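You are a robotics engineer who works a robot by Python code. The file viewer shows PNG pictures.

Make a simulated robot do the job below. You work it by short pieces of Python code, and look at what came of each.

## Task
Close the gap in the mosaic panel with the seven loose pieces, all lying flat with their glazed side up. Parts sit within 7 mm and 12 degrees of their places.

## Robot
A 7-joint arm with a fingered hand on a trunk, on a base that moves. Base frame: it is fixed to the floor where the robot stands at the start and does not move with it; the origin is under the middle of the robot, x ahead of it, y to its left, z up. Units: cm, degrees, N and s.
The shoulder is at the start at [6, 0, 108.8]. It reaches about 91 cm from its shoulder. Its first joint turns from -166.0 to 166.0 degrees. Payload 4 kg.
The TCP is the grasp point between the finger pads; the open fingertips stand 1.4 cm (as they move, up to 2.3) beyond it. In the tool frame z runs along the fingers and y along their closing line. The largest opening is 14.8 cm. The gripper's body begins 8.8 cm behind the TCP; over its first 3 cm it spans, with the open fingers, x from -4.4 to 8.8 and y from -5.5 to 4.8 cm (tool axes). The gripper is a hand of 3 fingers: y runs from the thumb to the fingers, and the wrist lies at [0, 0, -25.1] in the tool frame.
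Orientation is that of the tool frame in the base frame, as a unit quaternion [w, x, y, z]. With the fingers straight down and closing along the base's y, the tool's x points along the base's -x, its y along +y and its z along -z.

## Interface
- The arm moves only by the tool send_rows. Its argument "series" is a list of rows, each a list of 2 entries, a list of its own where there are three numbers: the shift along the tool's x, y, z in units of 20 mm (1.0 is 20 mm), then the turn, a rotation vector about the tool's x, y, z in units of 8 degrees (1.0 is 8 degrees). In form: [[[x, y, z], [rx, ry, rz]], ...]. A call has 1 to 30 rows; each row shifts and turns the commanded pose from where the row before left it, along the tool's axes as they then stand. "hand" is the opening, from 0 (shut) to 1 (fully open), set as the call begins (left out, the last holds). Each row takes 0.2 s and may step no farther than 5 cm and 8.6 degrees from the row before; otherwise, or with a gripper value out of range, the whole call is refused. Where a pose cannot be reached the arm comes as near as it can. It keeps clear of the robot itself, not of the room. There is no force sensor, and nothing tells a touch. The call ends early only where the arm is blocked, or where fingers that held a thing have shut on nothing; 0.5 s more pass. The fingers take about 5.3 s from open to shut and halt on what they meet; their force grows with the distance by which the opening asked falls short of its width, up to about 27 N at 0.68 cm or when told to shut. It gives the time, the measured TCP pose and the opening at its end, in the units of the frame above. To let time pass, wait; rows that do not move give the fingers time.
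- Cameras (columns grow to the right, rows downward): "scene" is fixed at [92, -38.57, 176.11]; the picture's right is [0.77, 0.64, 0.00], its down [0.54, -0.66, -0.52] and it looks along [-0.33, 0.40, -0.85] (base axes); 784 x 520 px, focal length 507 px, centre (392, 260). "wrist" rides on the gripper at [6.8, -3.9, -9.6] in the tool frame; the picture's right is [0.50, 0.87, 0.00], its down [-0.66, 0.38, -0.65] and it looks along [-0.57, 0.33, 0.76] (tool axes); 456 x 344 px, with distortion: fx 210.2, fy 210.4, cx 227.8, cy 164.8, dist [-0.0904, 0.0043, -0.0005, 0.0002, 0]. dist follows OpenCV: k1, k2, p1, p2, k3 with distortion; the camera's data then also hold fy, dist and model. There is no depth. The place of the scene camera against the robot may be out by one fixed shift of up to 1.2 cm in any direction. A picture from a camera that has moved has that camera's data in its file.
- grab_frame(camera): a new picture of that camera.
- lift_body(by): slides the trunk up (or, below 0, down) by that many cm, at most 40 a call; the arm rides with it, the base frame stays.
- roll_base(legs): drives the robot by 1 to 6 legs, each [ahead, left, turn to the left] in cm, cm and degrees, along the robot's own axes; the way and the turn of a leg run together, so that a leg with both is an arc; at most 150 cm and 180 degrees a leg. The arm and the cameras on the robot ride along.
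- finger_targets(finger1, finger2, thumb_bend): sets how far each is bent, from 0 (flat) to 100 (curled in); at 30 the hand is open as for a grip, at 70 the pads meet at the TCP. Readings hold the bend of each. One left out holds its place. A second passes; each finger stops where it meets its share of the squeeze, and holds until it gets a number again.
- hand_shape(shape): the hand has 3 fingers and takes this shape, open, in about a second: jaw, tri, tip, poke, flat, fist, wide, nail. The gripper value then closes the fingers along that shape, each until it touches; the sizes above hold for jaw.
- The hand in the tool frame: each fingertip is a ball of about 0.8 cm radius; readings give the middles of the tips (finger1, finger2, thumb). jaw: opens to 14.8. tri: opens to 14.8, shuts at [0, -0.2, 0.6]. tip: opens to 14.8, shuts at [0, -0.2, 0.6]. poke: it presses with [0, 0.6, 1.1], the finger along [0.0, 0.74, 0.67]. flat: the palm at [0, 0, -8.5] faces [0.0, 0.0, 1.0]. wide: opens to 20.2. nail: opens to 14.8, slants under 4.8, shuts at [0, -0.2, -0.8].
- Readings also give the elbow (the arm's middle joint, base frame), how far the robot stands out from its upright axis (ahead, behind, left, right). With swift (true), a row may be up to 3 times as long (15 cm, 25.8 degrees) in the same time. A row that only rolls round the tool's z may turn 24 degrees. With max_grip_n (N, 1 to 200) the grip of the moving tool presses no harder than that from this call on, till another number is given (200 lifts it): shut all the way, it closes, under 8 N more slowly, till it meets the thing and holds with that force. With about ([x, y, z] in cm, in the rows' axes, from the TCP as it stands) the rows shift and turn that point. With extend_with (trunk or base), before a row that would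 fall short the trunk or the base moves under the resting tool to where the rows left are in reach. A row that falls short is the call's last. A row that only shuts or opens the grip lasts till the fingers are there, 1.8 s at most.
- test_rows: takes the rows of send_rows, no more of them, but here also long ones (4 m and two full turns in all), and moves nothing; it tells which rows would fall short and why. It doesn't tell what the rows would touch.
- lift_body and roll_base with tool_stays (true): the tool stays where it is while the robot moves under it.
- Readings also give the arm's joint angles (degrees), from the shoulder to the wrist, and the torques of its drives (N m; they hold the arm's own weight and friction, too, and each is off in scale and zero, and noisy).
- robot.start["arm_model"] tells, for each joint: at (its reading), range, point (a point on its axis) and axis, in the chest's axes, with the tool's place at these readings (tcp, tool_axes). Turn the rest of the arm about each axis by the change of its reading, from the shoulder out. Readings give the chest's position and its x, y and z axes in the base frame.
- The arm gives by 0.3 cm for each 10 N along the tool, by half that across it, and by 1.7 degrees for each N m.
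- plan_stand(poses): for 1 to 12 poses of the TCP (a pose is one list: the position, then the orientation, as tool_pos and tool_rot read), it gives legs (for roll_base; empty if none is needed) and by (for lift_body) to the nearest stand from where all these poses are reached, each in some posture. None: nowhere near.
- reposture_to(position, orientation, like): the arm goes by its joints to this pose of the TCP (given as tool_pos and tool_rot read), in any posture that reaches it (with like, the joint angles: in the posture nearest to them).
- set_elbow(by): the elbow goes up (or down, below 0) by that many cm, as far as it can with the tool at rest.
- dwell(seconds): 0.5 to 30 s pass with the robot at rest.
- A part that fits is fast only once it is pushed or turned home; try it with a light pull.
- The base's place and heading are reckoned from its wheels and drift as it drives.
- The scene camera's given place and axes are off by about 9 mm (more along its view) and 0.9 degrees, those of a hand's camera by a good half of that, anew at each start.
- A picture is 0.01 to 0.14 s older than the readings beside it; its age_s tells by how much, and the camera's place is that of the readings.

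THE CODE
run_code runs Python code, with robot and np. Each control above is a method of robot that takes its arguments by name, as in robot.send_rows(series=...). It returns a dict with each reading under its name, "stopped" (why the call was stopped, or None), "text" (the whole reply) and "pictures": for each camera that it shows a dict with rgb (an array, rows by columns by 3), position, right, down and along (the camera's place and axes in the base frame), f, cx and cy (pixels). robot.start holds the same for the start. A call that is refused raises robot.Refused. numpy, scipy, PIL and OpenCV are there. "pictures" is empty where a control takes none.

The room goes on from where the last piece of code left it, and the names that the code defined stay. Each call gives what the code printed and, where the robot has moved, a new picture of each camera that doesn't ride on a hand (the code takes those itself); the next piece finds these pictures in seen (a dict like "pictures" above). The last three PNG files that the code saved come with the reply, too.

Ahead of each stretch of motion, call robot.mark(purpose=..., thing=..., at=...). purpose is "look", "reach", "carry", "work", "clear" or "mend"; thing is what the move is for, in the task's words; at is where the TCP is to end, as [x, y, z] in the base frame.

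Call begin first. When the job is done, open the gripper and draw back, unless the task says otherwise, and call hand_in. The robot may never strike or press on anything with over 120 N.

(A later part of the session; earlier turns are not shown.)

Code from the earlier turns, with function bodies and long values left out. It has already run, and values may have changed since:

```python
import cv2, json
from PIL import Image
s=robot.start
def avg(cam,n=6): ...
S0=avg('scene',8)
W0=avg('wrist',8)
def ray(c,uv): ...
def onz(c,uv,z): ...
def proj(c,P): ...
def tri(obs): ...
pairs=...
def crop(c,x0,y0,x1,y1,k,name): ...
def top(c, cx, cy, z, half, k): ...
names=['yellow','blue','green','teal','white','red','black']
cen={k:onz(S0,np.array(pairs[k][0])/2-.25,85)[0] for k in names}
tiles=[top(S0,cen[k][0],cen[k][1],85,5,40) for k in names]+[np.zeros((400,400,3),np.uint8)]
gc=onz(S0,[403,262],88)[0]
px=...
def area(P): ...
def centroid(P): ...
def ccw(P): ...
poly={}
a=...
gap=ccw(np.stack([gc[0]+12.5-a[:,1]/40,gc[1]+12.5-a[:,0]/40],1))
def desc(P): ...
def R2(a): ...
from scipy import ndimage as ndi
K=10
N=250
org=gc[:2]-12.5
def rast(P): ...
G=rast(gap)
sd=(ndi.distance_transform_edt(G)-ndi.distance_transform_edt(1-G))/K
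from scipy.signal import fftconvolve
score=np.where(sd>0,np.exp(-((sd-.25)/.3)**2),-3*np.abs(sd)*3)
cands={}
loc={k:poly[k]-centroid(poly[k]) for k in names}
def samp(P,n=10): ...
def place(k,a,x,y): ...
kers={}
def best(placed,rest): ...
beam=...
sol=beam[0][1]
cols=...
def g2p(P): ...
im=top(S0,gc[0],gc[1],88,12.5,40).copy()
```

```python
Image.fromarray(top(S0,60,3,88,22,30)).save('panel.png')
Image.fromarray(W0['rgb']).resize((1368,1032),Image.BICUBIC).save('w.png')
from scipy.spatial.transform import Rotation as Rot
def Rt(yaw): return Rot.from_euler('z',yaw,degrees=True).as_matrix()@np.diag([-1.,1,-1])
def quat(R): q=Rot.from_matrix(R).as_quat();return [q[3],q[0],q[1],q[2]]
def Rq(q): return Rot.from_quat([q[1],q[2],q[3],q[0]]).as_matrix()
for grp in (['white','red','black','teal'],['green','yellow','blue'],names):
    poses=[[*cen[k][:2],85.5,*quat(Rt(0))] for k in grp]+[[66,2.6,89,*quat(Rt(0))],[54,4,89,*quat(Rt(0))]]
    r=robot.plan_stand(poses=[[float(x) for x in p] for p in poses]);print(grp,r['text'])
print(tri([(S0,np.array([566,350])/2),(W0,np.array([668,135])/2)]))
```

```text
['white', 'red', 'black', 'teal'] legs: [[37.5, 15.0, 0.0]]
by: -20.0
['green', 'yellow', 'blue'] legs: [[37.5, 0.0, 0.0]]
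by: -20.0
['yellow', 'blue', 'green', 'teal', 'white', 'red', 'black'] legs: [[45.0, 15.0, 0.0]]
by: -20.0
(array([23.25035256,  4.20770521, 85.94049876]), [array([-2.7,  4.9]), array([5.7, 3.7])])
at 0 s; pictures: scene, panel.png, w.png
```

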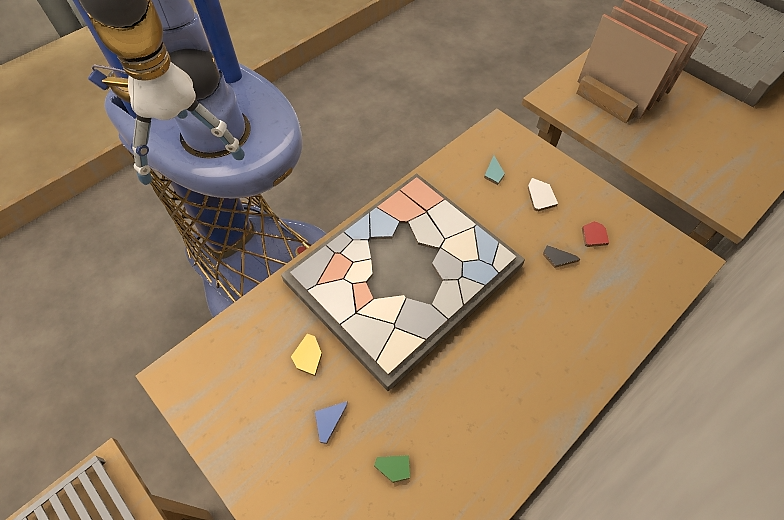

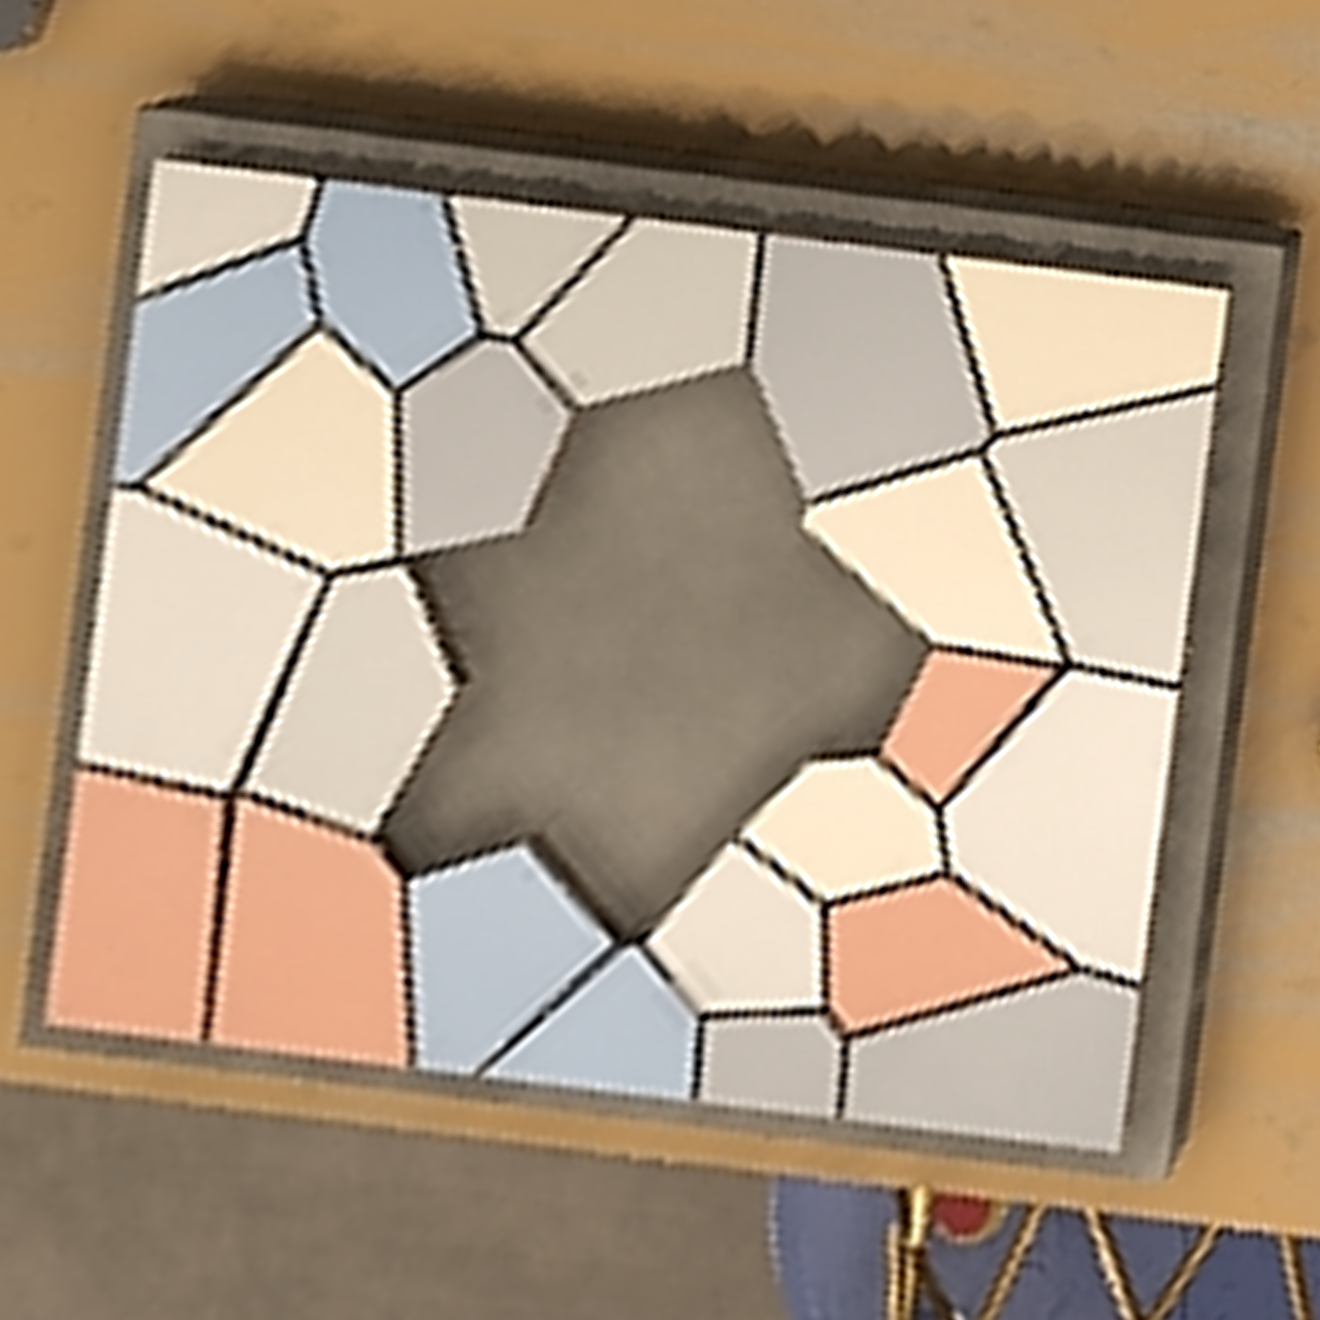

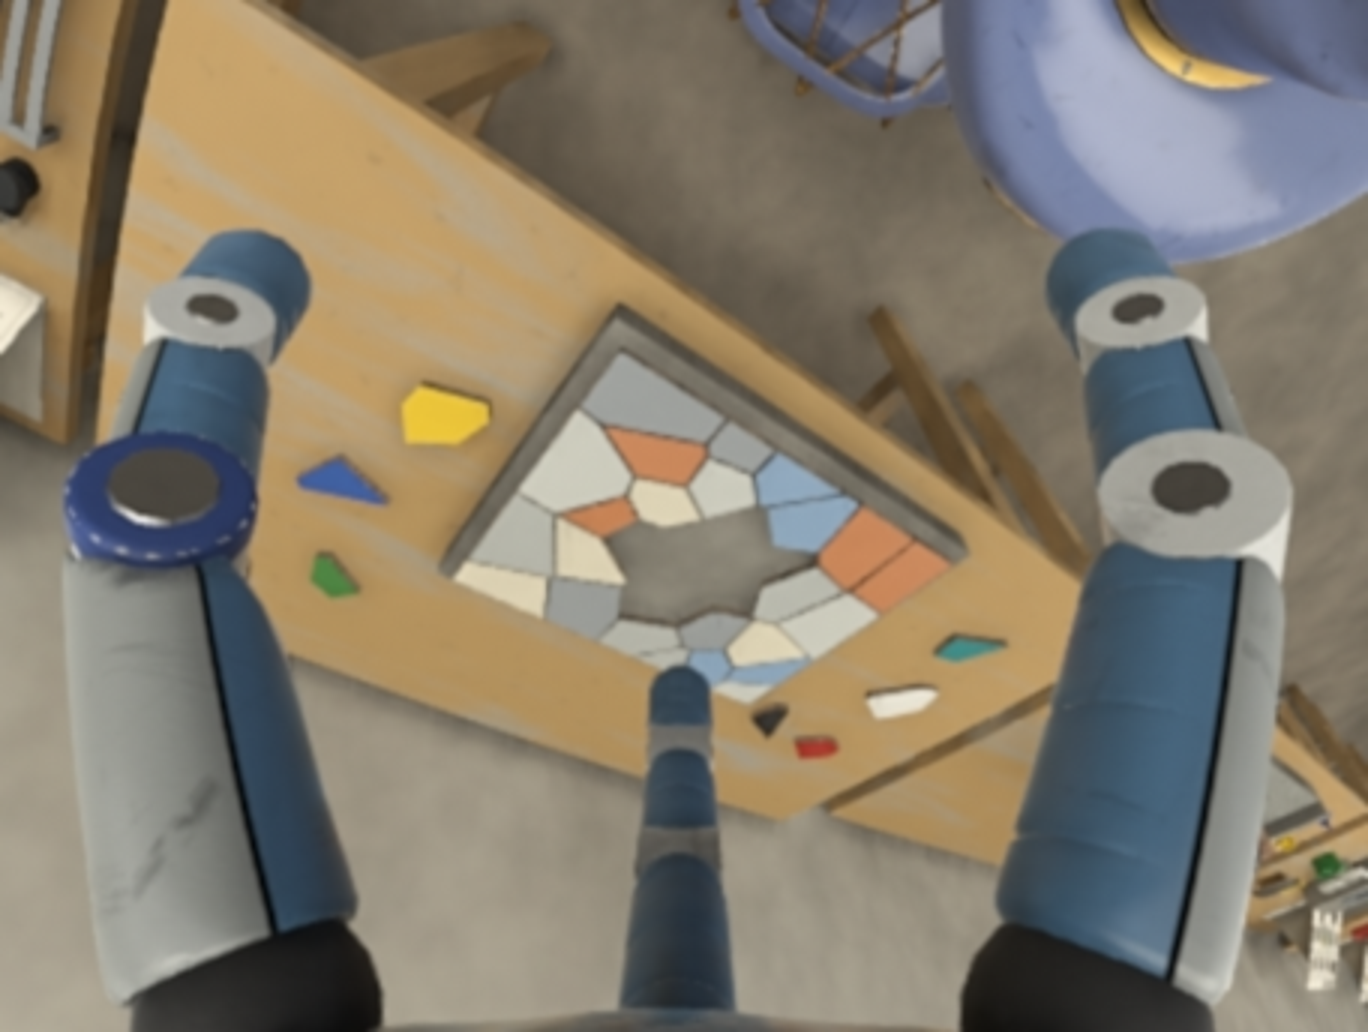

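```python
am=s['arm_model']
def fk(q):
    R=np.eye(3);t=np.zeros(3);pts=[]
    for i in range(7):
        a=np.array(am['axis'][i]);a/=np.linalg.norm(a);p=np.array(am['point'][i])
        pts.append(R@p+t)
        Ri=Rot.from_rotvec(a*np.radians(q[i]-am['at'][i])).as_matrix()
        t=R@(p-Ri@p)+t;R=R@Ri
    return R@np.array(am['tcp'])+t,R@np.array(am['tool_axes']).T,pts
for q4 in (2,10,15,20,30,40,50):
    q=list(am['at']);q[3]=q4;print(q4,np.linalg.norm(fk(q)[2][5]-[6,0,0]))
p0=np.array(s['tool_pos']);R0=Rq(s['tool_rot'])
for x in (62,66,68,70,71,72):
    d=R0.T@(np.array([x,0,85.5])-p0)
    print(x,robot.test_rows(series=[[(d/2).tolist(),[0,0,0]]])['text'])
print('table',onz(S0,[[136,376],[497,109],[725,261]],84))
print('legs',onz(W0,np.array([[545,45],[875,312],[965,385],[890,115],[750,40]])/3,0))
crop(S0,90,0,350,330,4,'rob.png')
```

```text
2 66.13192690292404
10 66.39993234914017
15 66.40324609904982
20 66.2802091871172
30 65.6562617357252
40 64.53284463334728
50 62.91851920412779
62 every row is in reach
fingertips at the last pose, as now bent (base frame): [[54.9, 4.0, 85.0], [69.1, 4.0, 85.0], [62.0, -8.3, 85.0]]
66 every row is in reach
fingertips at the last pose, as now bent (base frame): [[58.9, 4.0, 85.0], [73.1, 4.0, 85.0], [66.0, -8.3, 85.0]]
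68 every row is in reach
fingertips at the last pose, as now bent (base frame): [[60.9, 4.0, 85.0], [75.1, 4.0, 85.0], [68.0, -8.3, 85.0]]
70 every row is in reach
fingertips at the last pose, as now bent (base frame): [[62.9, 4.0, 85.0], [77.1, 4.0, 85.0], [70.0, -8.3, 85.0]]
71 every row is in reach
fingertips at the last pose, as now bent (base frame): [[63.9, 4.0, 85.0], [78.1, 4.0, 85.0], [71.0, -8.3, 85.0]]
72 every row is in reach
fingertips at the last pose, as now bent (base frame): [[64.9, 4.0, 85.0], [79.1, 4.0, 85.0], [72.0, -8.3, 85.0]]
table [[ 35.4481734  -45.21686493  84.        ]
 [ 47.92373897  57.79196316  84.        ]
 [110.97551898  49.74938033  84.        ]]
legs [[ 4.31865517e+01 -3.65210095e+01  1.42108547e-14]
 [ 5.32738811e+01  4.42604694e+01  0.00000000e+00]
 [ 5.62224282e+01  7.48752852e+01  1.42108547e-14]
 [ 2.20380212e+01  2.15572447e+01  0.00000000e+00]
 [ 2.53165144e+01 -6.56511084e+00  0.00000000e+00]]
at 0 s; pictures: scene, rob.png
```

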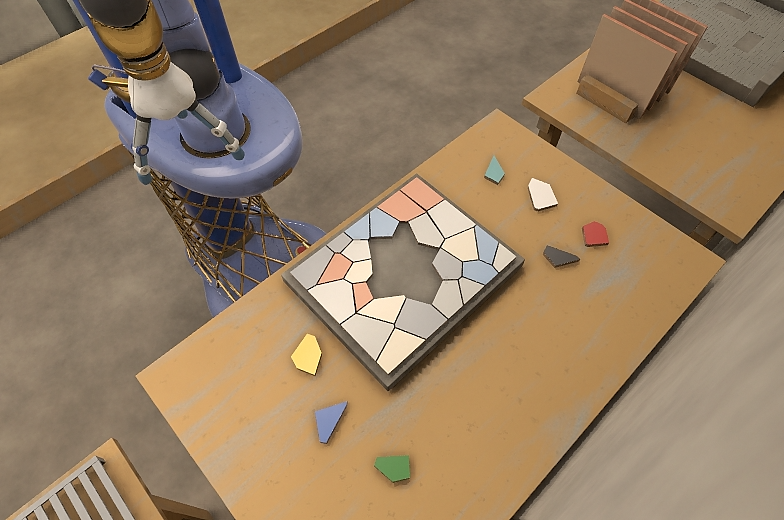

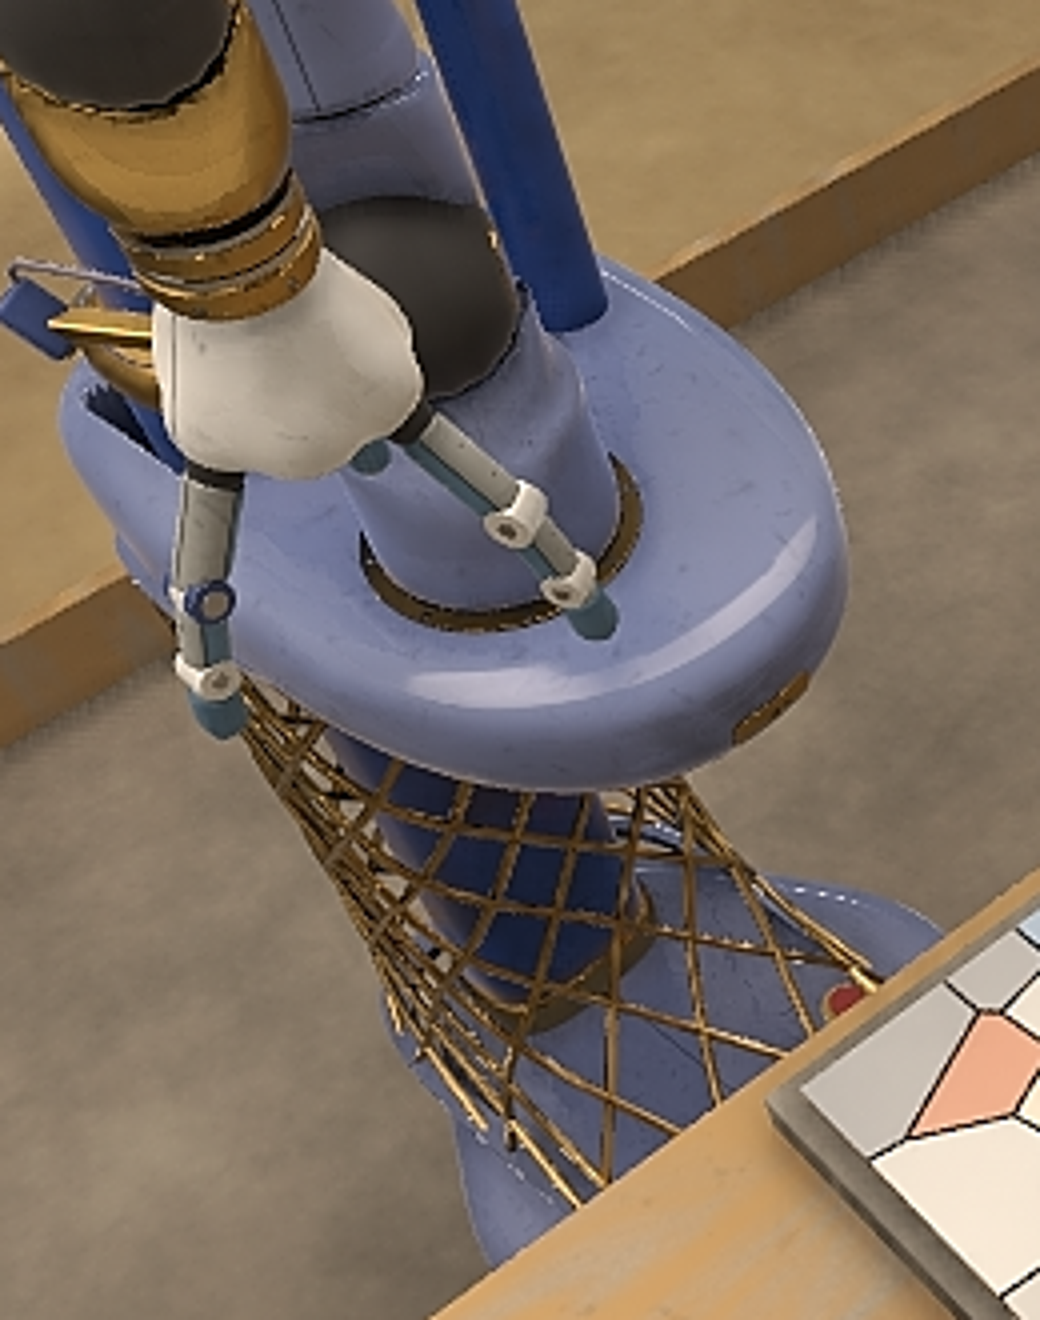

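```python
sil=np.array([(610,262),(700,320),(790,415),(838,510),(850,590),(835,665),(790,725),(700,772),(600,793),(500,785),(400,760),(300,715),(240,675),(150,590),(85,490),(58,415)],float)/4+[90,0]
for z in (84,86,88,90): print(z,np.round(onz(S0,sil,z)[:,:2],1).tolist())
silw=np.array([(943,0),(945,80),(965,150),(1000,205),(1050,245),(1180,262),(1270,245),(1365,200)],float)/3
for z in (84,86,88,90): print(z,np.round(onz(W0,silw,z)[:,:2],1).tolist())
col=np.array([(360,545),(385,595),(470,632),(540,622),(610,580),(642,510),(620,460)],float)/4+[90,0]
for z in (90,92.6): print('collar',z,np.round(onz(S0,col,z)[:,:2],1).tolist())
tips=p0+np.array(s['fingertips'])@R0.T
print((proj(S0,tips)-[90,0])*4, proj(W0,tips)*3)
for x in (73,74,76):
    d=R0.T@(np.array([x,0,85.5])-p0)
    print(x,robot.test_rows(series=[[(d/2).tolist(),[0,0,0]]])['text'])
```

```text
84 [[-16.3, 27.3], [-7.0, 27.1], [4.4, 24.4], [13.0, 20.3], [18.5, 15.9], [22.1, 10.9], [23.4, 5.9], [21.9, 0.1], [18.6, -4.6], [13.7, -7.9], [7.8, -10.4], [0.5, -12.0], [-4.8, -12.3], [-14.8, -11.6], [-25.3, -9.1], [-32.6, -6.1]]
86 [[-13.9, 25.8], [-4.9, 25.7], [6.3, 23.1], [14.7, 19.0], [20.1, 14.7], [23.6, 9.9], [24.9, 5.0], [23.4, -0.7], [20.2, -5.3], [15.4, -8.5], [9.6, -11.0], [2.5, -12.5], [-2.7, -12.9], [-12.5, -12.2], [-22.8, -9.7], [-29.9, -6.8]]
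88 [[-11.6, 24.4], [-2.7, 24.3], [8.2, 21.7], [16.5, 17.7], [21.7, 13.5], [25.1, 8.8], [26.4, 4.0], [24.9, -1.5], [21.8, -6.1], [17.1, -9.2], [11.4, -11.6], [4.5, -13.1], [-0.6, -13.4], [-10.2, -12.8], [-20.2, -10.4], [-27.2, -7.5]]
90 [[-9.2, 23.0], [-0.6, 22.8], [10.1, 20.3], [18.2, 16.4], [23.3, 12.3], [26.7, 7.7], [27.8, 3.0], [26.5, -2.4], [23.4, -6.8], [18.8, -9.9], [13.3, -12.2], [6.5, -13.7], [1.5, -14.0], [-7.8, -13.4], [-17.7, -11.0], [-24.5, -8.3]]
84 [[16.9, -7.4], [20.0, -4.5], [22.3, -0.7], [23.5, 3.8], [23.5, 8.9], [18.8, 18.3], [13.9, 23.3], [7.1, 27.0]]
86 [[17.3, -8.0], [20.2, -5.3], [22.4, -1.6], [23.5, 2.7], [23.5, 7.6], [19.1, 16.5], [14.4, 21.3], [7.9, 24.8]]
88 [[17.6, -8.6], [20.4, -6.0], [22.5, -2.5], [23.6, 1.6], [23.5, 6.2], [19.3, 14.7], [14.8, 19.3], [8.6, 22.6]]
90 [[17.9, -9.2], [20.6, -6.7], [22.5, -3.4], [23.6, 0.5], [23.6, 4.8], [19.6, 12.9], [15.3, 17.3], [9.4, 20.4]]
collar 90 [[-1.4, -3.4], [2.9, -5.0], [8.9, -3.7], [11.4, -0.7], [12.0, 4.0], [9.2, 9.0], [5.0, 11.1]]
collar 92.6 [[1.4, -4.5], [5.6, -6.0], [11.4, -4.8], [13.8, -1.8], [14.4, 2.7], [11.7, 7.6], [7.7, 9.6]]
[[342.15863396 471.75799531]
 [571.80165937 636.37732082]
 [197.30516358 734.18179761]] [[1097.93624614  274.49242429]
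 [ 683.12051522  683.83592017]
 [ 270.25004152  274.25008937]]
73 would fall short: row 1 (row 1: the arm is stretched; short by 0.8 cm and 0.0 degrees; no clear posture reaches the last pose from here; it does with the base 10.0 cm ahead and 0.0 to the left; it does with the tool turned by [0.0, -15.0, 0.0] degrees about the base axes; with extend_with the robot looks for a place from which the rows are in reach)
fingertips at the last pose, as now bent (base frame): [[65.9, 4.0, 85.0], [80.1, 4.0, 85.0], [73.0, -8.3, 85.0]]
74 would fall short: row 1 (row 1: the arm is stretched; short by 2.2 cm and 0.0 degrees; no clear posture reaches the last pose from here; it does with the base 10.0 cm ahead and 0.0 to the left; it does with the tool turned by [0.0, -15.0, 0.0] degrees about the base axes; with extend_with the robot looks for a place from which the rows are in reach)
fingertips at the last pose, as now bent (base frame): [[66.9, 4.0, 85.0], [81.1, 4.0, 85.0], [74.0, -8.3, 85.0]]
76 would fall short: row 1 (row 1: the arm is stretched; short by 4.7 cm and 0.0 degrees; no clear posture reaches the last pose from here; it does with the base 10.0 cm ahead and 0.0 to the left; it does with the tool turned by [0.0, -30.0, 0.0] degrees about the base axes; with extend_with the robot looks for a place from which the rows are in reach)
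fingertips at the last pose, as now bent (base frame): [[68.9, 4.0, 85.0], [83.1, 4.0, 85.0], [76.0, -8.3, 85.0]]
at 0 s; pictures: scene
```

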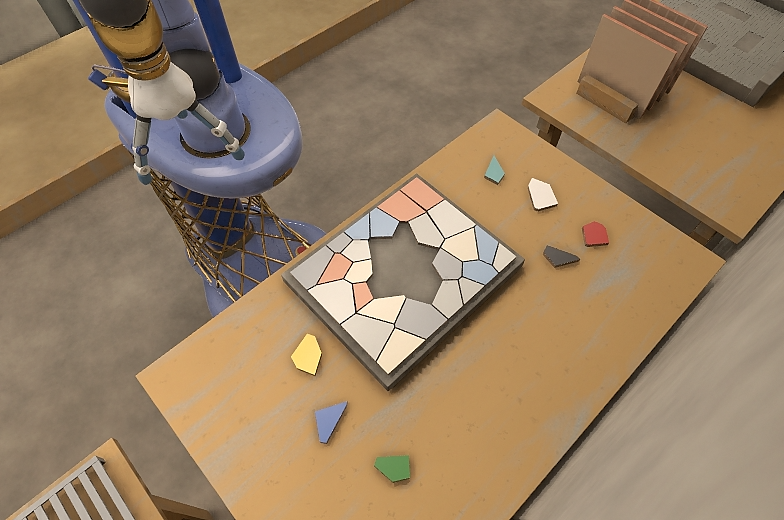

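```python
def edges(P):
    e=np.roll(P,-1,0)-P;L=np.linalg.norm(e,axis=1);t=e/L[:,None];n=np.stack([t[:,1],-t[:,0]],1);return t,n,L
def contact(P,c,ang,rb=.8):
    t,n,L=edges(P);u=np.array([np.cos(np.radians(ang)),np.sin(np.radians(ang))])
    dn=n@u;h=((P-c)*n).sum(1)+rb
    r=np.where(dn>1e-3,h/np.maximum(dn,1e-3),1e9);i=r.argmin();b=c+u*r[i];sp=(b-P[i])@t[i]
    return r[i],i,min(sp,L[i]-sp),b-rb*n[i],n[i],np.degrees(np.arcsin(u[0]*n[i][1]-u[1]*n[i][0]))
from scipy.optimize import least_squares
def grasps(P):
    out=[];c0=centroid(P)
    for th in range(0,120,2):
        f=lambda c:(lambda r:r-r.mean())(np.array([contact(P,c,th+120*j)[0] for j in range(3)]))
        o=least_squares(f,c0+1e-3)
        if o.cost>1e-4: continue
        cs=[contact(P,o.x,th+120*j) for j in range(3)]
        C=np.array([x[3] for x in cs]);Nn=np.array([x[4] for x in cs])
        w=np.linalg.solve(np.vstack([C.T,np.ones(3)]),[*c0,1])
        try: fn=np.linalg.solve(np.vstack([Nn.T,np.ones(3)]),[0,0,1])
        except: continue
        tq=sum(fn[j]*((C[j]-c0)[0]*Nn[j][1]-(C[j]-c0)[1]*Nn[j][0]) for j in range(3))
        dev=max(abs(x[5]) for x in cs);mg=min(x[2] for x in cs)
        cost=dev/20+2*max(0,1-mg)+3*abs(tq)+4*(1/3-w.min())+3*(1/3-fn.min())
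        out.append(dict(cost=cost,th=th,c=o.x,r=cs[0][0],dev=[round(x[5]) for x in cs],mg=mg,w=w.round(2),fn=fn.round(2),tq=tq))
    return sorted(out,key=lambda d:d['cost'])
np.set_printoptions(precision=2,suppress=True,linewidth=160)
GR={}
im=top(S0,gc[0],gc[1],88,12.5,40).copy()
for k,v in sol.items(): cv2.fillPoly(im,[g2p(place(k,*v)).round().astype(np.int32)],cols[k])
for k in names:
    gs=grasps(loc[k]);GR[k]=gs[0];print(k)
    kp=[]
    for g in gs:
        if all(abs((g['th']-h['th']+60)%120-60)>12 for h in kp): kp.append(g)
    for g in kp[:2]: print('  ',{a:(np.round(b,2).tolist()) for a,b in g.items()})
    g=GR[k];v=sol[k]
    for j in range(3):
        b=(g['c']+g['r']*R2(g['th']+120*j)[:,0])@R2(v[0]).T+v[1:]
        c_=tuple(int(x) for x in g2p(b[None])[0]);cv2.circle(im,c_,32,cols[k],-1);cv2.circle(im,c_,32,(255,0,255),2)
Image.fromarray(im).save('gr.png')
```

```text
yellow
   {'cost': 2.93, 'th': 62, 'c': [0.28, -0.38], 'r': 3.56, 'dev': [2, 8, -14], 'mg': 0.28, 'w': [0.36, 0.41, 0.23], 'fn': [0.4, 0.28, 0.33], 'tq': -0.07}
   {'cost': 4.21, 'th': 48, 'c': [0.08, -0.28], 'r': 3.61, 'dev': [-21, 22, 0], 'mg': -0.13, 'w': [0.35, 0.34, 0.31], 'fn': [0.44, 0.43, 0.13], 'tq': 0.04}
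blue
   {'cost': 1.49, 'th': 12, 'c': [-0.42, -0.01], 'r': 2.76, 'dev': [3, 15, -18], 'mg': 2.42, 'w': [0.44, 0.27, 0.29], 'fn': [0.42, 0.26, 0.32], 'tq': -0.03}
   {'cost': 4.02, 'th': 118, 'c': [-0.45, 0.27], 'r': 2.84, 'dev': [29, -4, 17], 'mg': 1.81, 'w': [0.22, 0.33, 0.45], 'fn': [0.26, 0.32, 0.42], 'tq': 0.64}
green
   {'cost': 2.03, 'th': 28, 'c': [0.58, 0.15], 'r': 2.92, 'dev': [14, -15, 3], 'mg': 0.77, 'w': [0.18, 0.47, 0.35], 'fn': [0.28, 0.31, 0.41], 'tq': 0.01}
   {'cost': 3.27, 'th': 112, 'c': [0.15, -0.35], 'r': 3.09, 'dev': [21, 39, -31], 'mg': 0.84, 'w': [0.38, 0.33, 0.29], 'fn': [0.49, 0.09, 0.42], 'tq': 0.04}
teal
   {'cost': 3.09, 'th': 54, 'c': [0.45, -0.73], 'r': 2.97, 'dev': [4, 23, -22], 'mg': 0.67, 'w': [0.39, 0.5, 0.11], 'fn': [0.44, 0.26, 0.3], 'tq': 0.05}
   {'cost': 3.25, 'th': 94, 'c': [0.56, -0.27], 'r': 3.11, 'dev': [-36, -17, 31], 'mg': 0.91, 'w': [0.45, 0.36, 0.19], 'fn': [0.12, 0.48, 0.4], 'tq': -0.02}
white
   {'cost': 2.7, 'th': 78, 'c': [0.55, -0.32], 'r': 3.88, 'dev': [-29, 26, 8], 'mg': 1.18, 'w': [0.35, 0.39, 0.26], 'fn': [0.48, 0.48, 0.04], 'tq': -0.03}
   {'cost': 4.56, 'th': 100, 'c': [0.79, 0.38], 'r': 4.16, 'dev': [2, 4, -14], 'mg': -0.3, 'w': [0.27, 0.51, 0.21], 'fn': [0.39, 0.28, 0.33], 'tq': -0.2}
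red
   {'cost': 2.37, 'th': 80, 'c': [0.08, 0.17], 'r': 3.5, 'dev': [-11, 17, -7], 'mg': 0.6, 'w': [0.26, 0.36, 0.37], 'fn': [0.41, 0.37, 0.22], 'tq': 0.02}
   {'cost': 3.72, 'th': 50, 'c': [-0.13, -0.27], 'r': 3.58, 'dev': [-14, -13, 23], 'mg': 0.09, 'w': [0.43, 0.28, 0.29], 'fn': [0.18, 0.44, 0.38], 'tq': 0.02}
black
   {'cost': 2.15, 'th': 110, 'c': [-0.1, -0.47], 'r': 2.84, 'dev': [-7, 23, -24], 'mg': 1.22, 'w': [0.42, 0.22, 0.36], 'fn': [0.45, 0.32, 0.24], 'tq': -0.06}
   {'cost': 4.71, 'th': 4, 'c': [0.36, -0.29], 'r': 2.95, 'dev': [-38, -21, 9], 'mg': 1.4, 'w': [0.26, 0.43, 0.31], 'fn': [0.24, 0.45, 0.32], 'tq': -0.74}
at 0 s; pictures: gr.png
```

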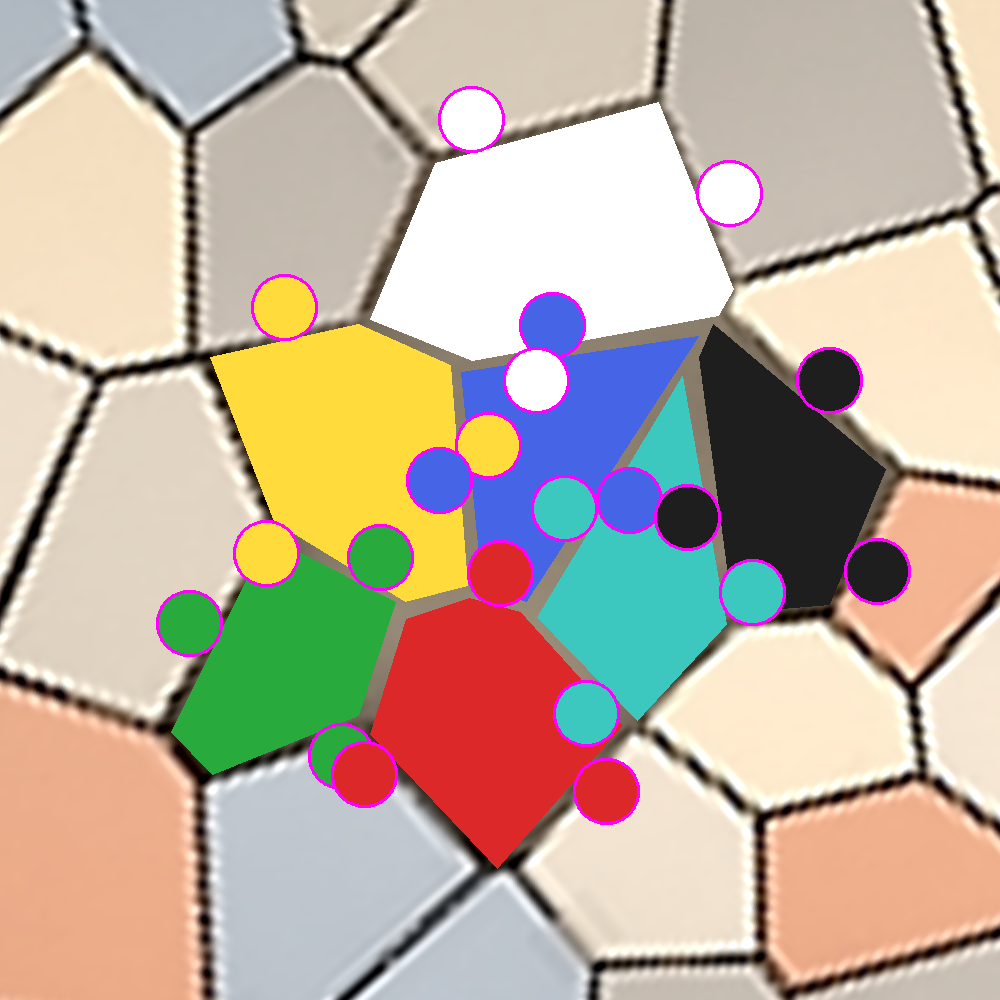

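```python
def rd(r): return {k:r[k] for k in ('stopped','time_s','tool_pos','tool_rot','width','bend','fingertips','joint angles','joint torques','robot x, y, heading','chest position') if k in r}
views=[]
def snap(stand,r,n=8,**kw):
    c=avg('wrist',n);c['stand']=stand;c['tp']=np.array(r['tool_pos']);c['tR']=Rq(r['tool_rot']);c['tips']=np.array(r['fingertips']);c.update(kw);views.append(c);return c
W0['stand']=0;W0['tp']=p0;W0['tR']=R0;W0['tips']=np.array(s['fingertips']);views.append(W0)
robot.mark(purpose='reach',thing='black piece',at=[46,11.6,117.4])
r=robot.roll_base(legs=[[15.2,32.3,-6.9]]);print(r['text'])
W1=snap(1,r);S1=avg('scene',4)
def show(c,name,k=3): Image.fromarray(c['rgb']).resize((c['rgb'].shape[1]*k,c['rgb'].shape[0]*k),Image.BICUBIC).save(name)
show(W1,'w.png')
print(robot.grab_frame(camera='wrist').keys())
```

```text
time_s: 2.3
tool_pos: [45.35, 11.22, 117.38]
tool_rot: [0.0, 0.061, 0.998, 0.0]
width: 14.79
shape: jaw
bend: [30.0, 30.0, 30.0]
fingertips: [[7.06, 4.1, 0.58], [-7.18, 4.1, 0.61], [-0.05, -8.21, 0.56]]
joint angles: [32.0, -11.0, -1.1, 107.6, -0.2, 83.5, -123.1]
joint torques: [-0.09, -3.23, -0.09, -6.19, 0.1, 0.05, -0.01]
elbow: [20.31, 32.16, 142.52]
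trunk travel left (down, up): [-52.3, 6.7]
robot x, y, heading: [16.75, 31.05, -6.9]
stands out: [39.1, 34.6, 32.4, 32.2]
chest position: [16.81, 31.11, 108.81]
chest axes: [[0.9928, -0.1202, 0.0], [0.1202, 0.9928, 0.0004], [0.0, -0.0004, 1.0]]
dict_keys(['stopped', 'text', 'taken', 'pictures'])
at 2 s; pictures: scene, w.png
```

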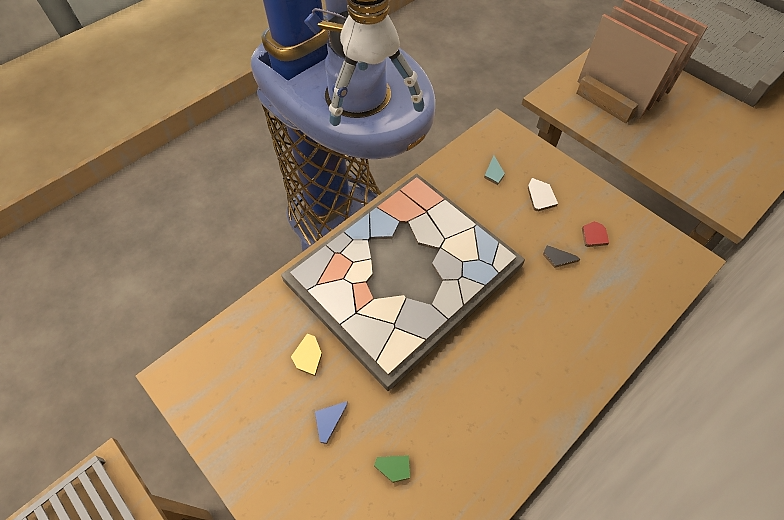

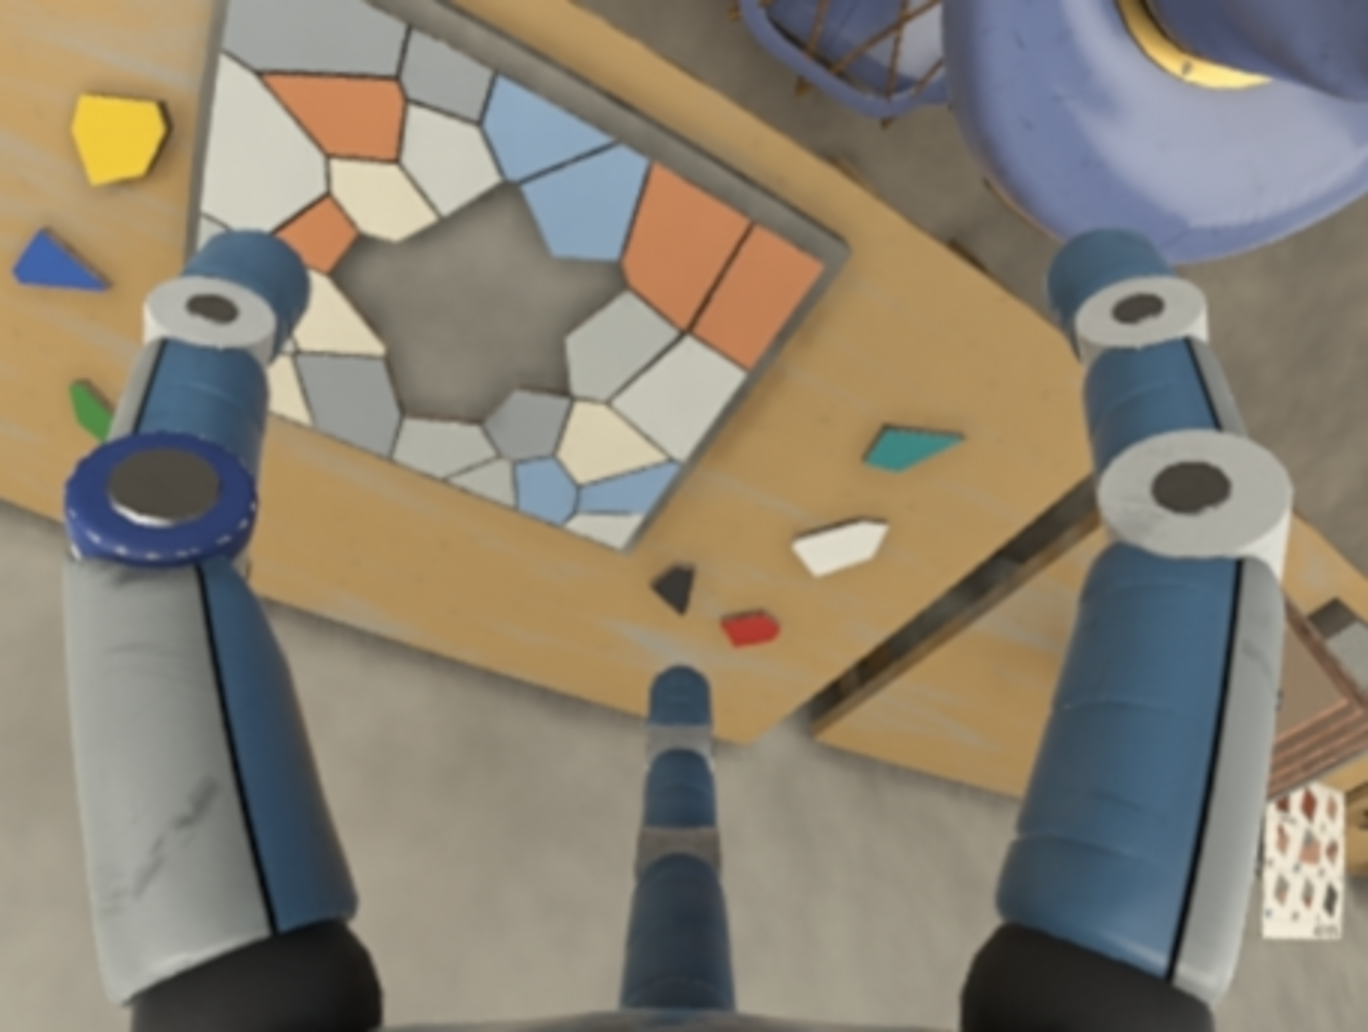

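```python
from scipy.spatial.transform import Slerp
cur=r
def yaw_of(R): return np.degrees(np.arctan2(-R[0,1],R[1,1]))
def rows_for(poses,p,R):
    rows=[]
    for q,Q in poses:
        rows.append([(R.T@(q-p)/2).tolist(),(np.degrees(Rot.from_matrix(R.T@Q).as_rotvec())/8).tolist()]);p,R=q,Q
    return rows
cmd={'p':np.array(r['tool_pos']),'R':Rq(r['tool_rot']),'yaw':yaw_of(Rq(r['tool_rot']))}
def path(wps,v=4.,w=8.,rnd=2.,nmin=2):
    # wps: (x,y,z,yaw); rounded corners, eased ends
    W=np.array([[*cmd['p'],cmd['yaw']]]+[list(x) for x in wps],float)
    pts=[W[0]]
    for i in range(1,len(W)-1):
        a=W[i-1]-W[i];b=W[i+1]-W[i];la=np.linalg.norm(a[:3])+1e-9;lb=np.linalg.norm(b[:3])+1e-9
        A=W[i]+a*min(.5,rnd/la);B=W[i]+b*min(.5,2*rnd/lb)
        pts+=[(1-t)**2*A+2*t*(1-t)*W[i]+t*t*B for t in np.linspace(0,1,10)]
    pts=np.array(pts+[W[-1]]);d=np.diff(pts,axis=0)
    S=np.r_[0,np.cumsum(np.maximum(np.linalg.norm(d[:,:3],axis=1)/v,np.abs(d[:,3])/w))]
    n=nmin
    while True:
        k=np.arange(n);sp=np.minimum(1,np.minimum(k+1,n-k)*.4)
        if sp.sum()>=S[-1]: break
        n+=1
    u=np.cumsum(sp)/sp.sum()*S[-1]
    return np.stack([np.interp(u,S,pts[:,j]) for j in range(4)],1)
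def go(wps,v=4.,w=8.,rnd=2.,nmin=2,test=False,**kw):
    global cur
    Pp=path(wps,v,w,rnd,nmin);poses=[(x[:3],Rt(x[3])) for x in Pp]
    rows=rows_for(poses,cmd['p'],cmd['R'])
    t=robot.test_rows(series=rows[:30])['text']
    if test or not t.startswith('every row'):
        print(len(rows),t)
        if test: return
        raise RuntimeError('out of reach')
    for i in range(0,len(rows),30):
        cur=robot.send_rows(series=rows[i:i+30],**kw)
        if cur['stopped']: print('STOPPED',cur['text']);sync();return cur
    cmd.update(p=poses[-1][0],R=poses[-1][1],yaw=Pp[-1,3]);rep();return cur
def sync():
    R=Rq(cur['tool_rot']);y=yaw_of(R);y=cmd['yaw']+(y-cmd['yaw']+180)%360-180
    cmd.update(p=np.array(cur['tool_pos']),R=R,yaw=y)
def rep():
    R=Rq(cur['tool_rot'])
    print('t',cur['time_s'],'pos',cur['tool_pos'],'err',np.array(cur['tool_pos'])-cmd['p'],'rot err',np.degrees(Rot.from_matrix(R@cmd['R'].T).as_rotvec()),'w',cur['width'],'bend',cur['bend'],'tips',cur['fingertips'],'\n   q',cur['joint angles'],'tau',cur['joint torques'],'chest',cur['chest position'])
robot.mark(purpose='reach',thing='black piece',at=[83,26.5,85.8])
go([(66,20,103,-25)],hand=0.42);W2=snap(1,cur);S2=avg('scene',3);show(W2,'w2.png')
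go([(82.5,26.5,91.5,-40)]);W3=snap(1,cur);S3=avg('scene',3);show(W3,'w3.png')
```

```text
t 4.6 pos [66.05, 20.01, 102.92] err [ 0.05  0.01 -0.08] rot err [ 0.    0.   -0.07] w 6.04 bend [54.0, 54.0, 54.0] tips [[3.29, 2.03, 0.61], [-3.27, 1.88, 0.57], [-0.05, -3.85, 0.6]] 
   q [15.9, 18.7, 11.6, 99.0, -4.1, 62.6, -74.9] tau [0.08, -8.86, 0.58, -5.45, 0.08, -0.07, -0.01] chest [16.8, 31.11, 108.81]
t 6.3 pos [82.44, 26.52, 91.47] err [-0.06  0.02 -0.03] rot err [-0.24  0.33  0.23] w 6.16 bend [53.0, 53.0, 54.0] tips [[3.35, 2.0, 0.6], [-3.35, 1.84, 0.56], [-0.05, -3.85, 0.6]] 
   q [0.7, 52.8, 7.9, 61.6, -7.1, 66.4, -50.1] tau [-0.11, -13.78, 0.48, -5.73, -0.06, 0.11, 0.05] chest [16.82, 31.12, 108.81]
at 6 s; pictures: scene, w2.png, w3.png
```

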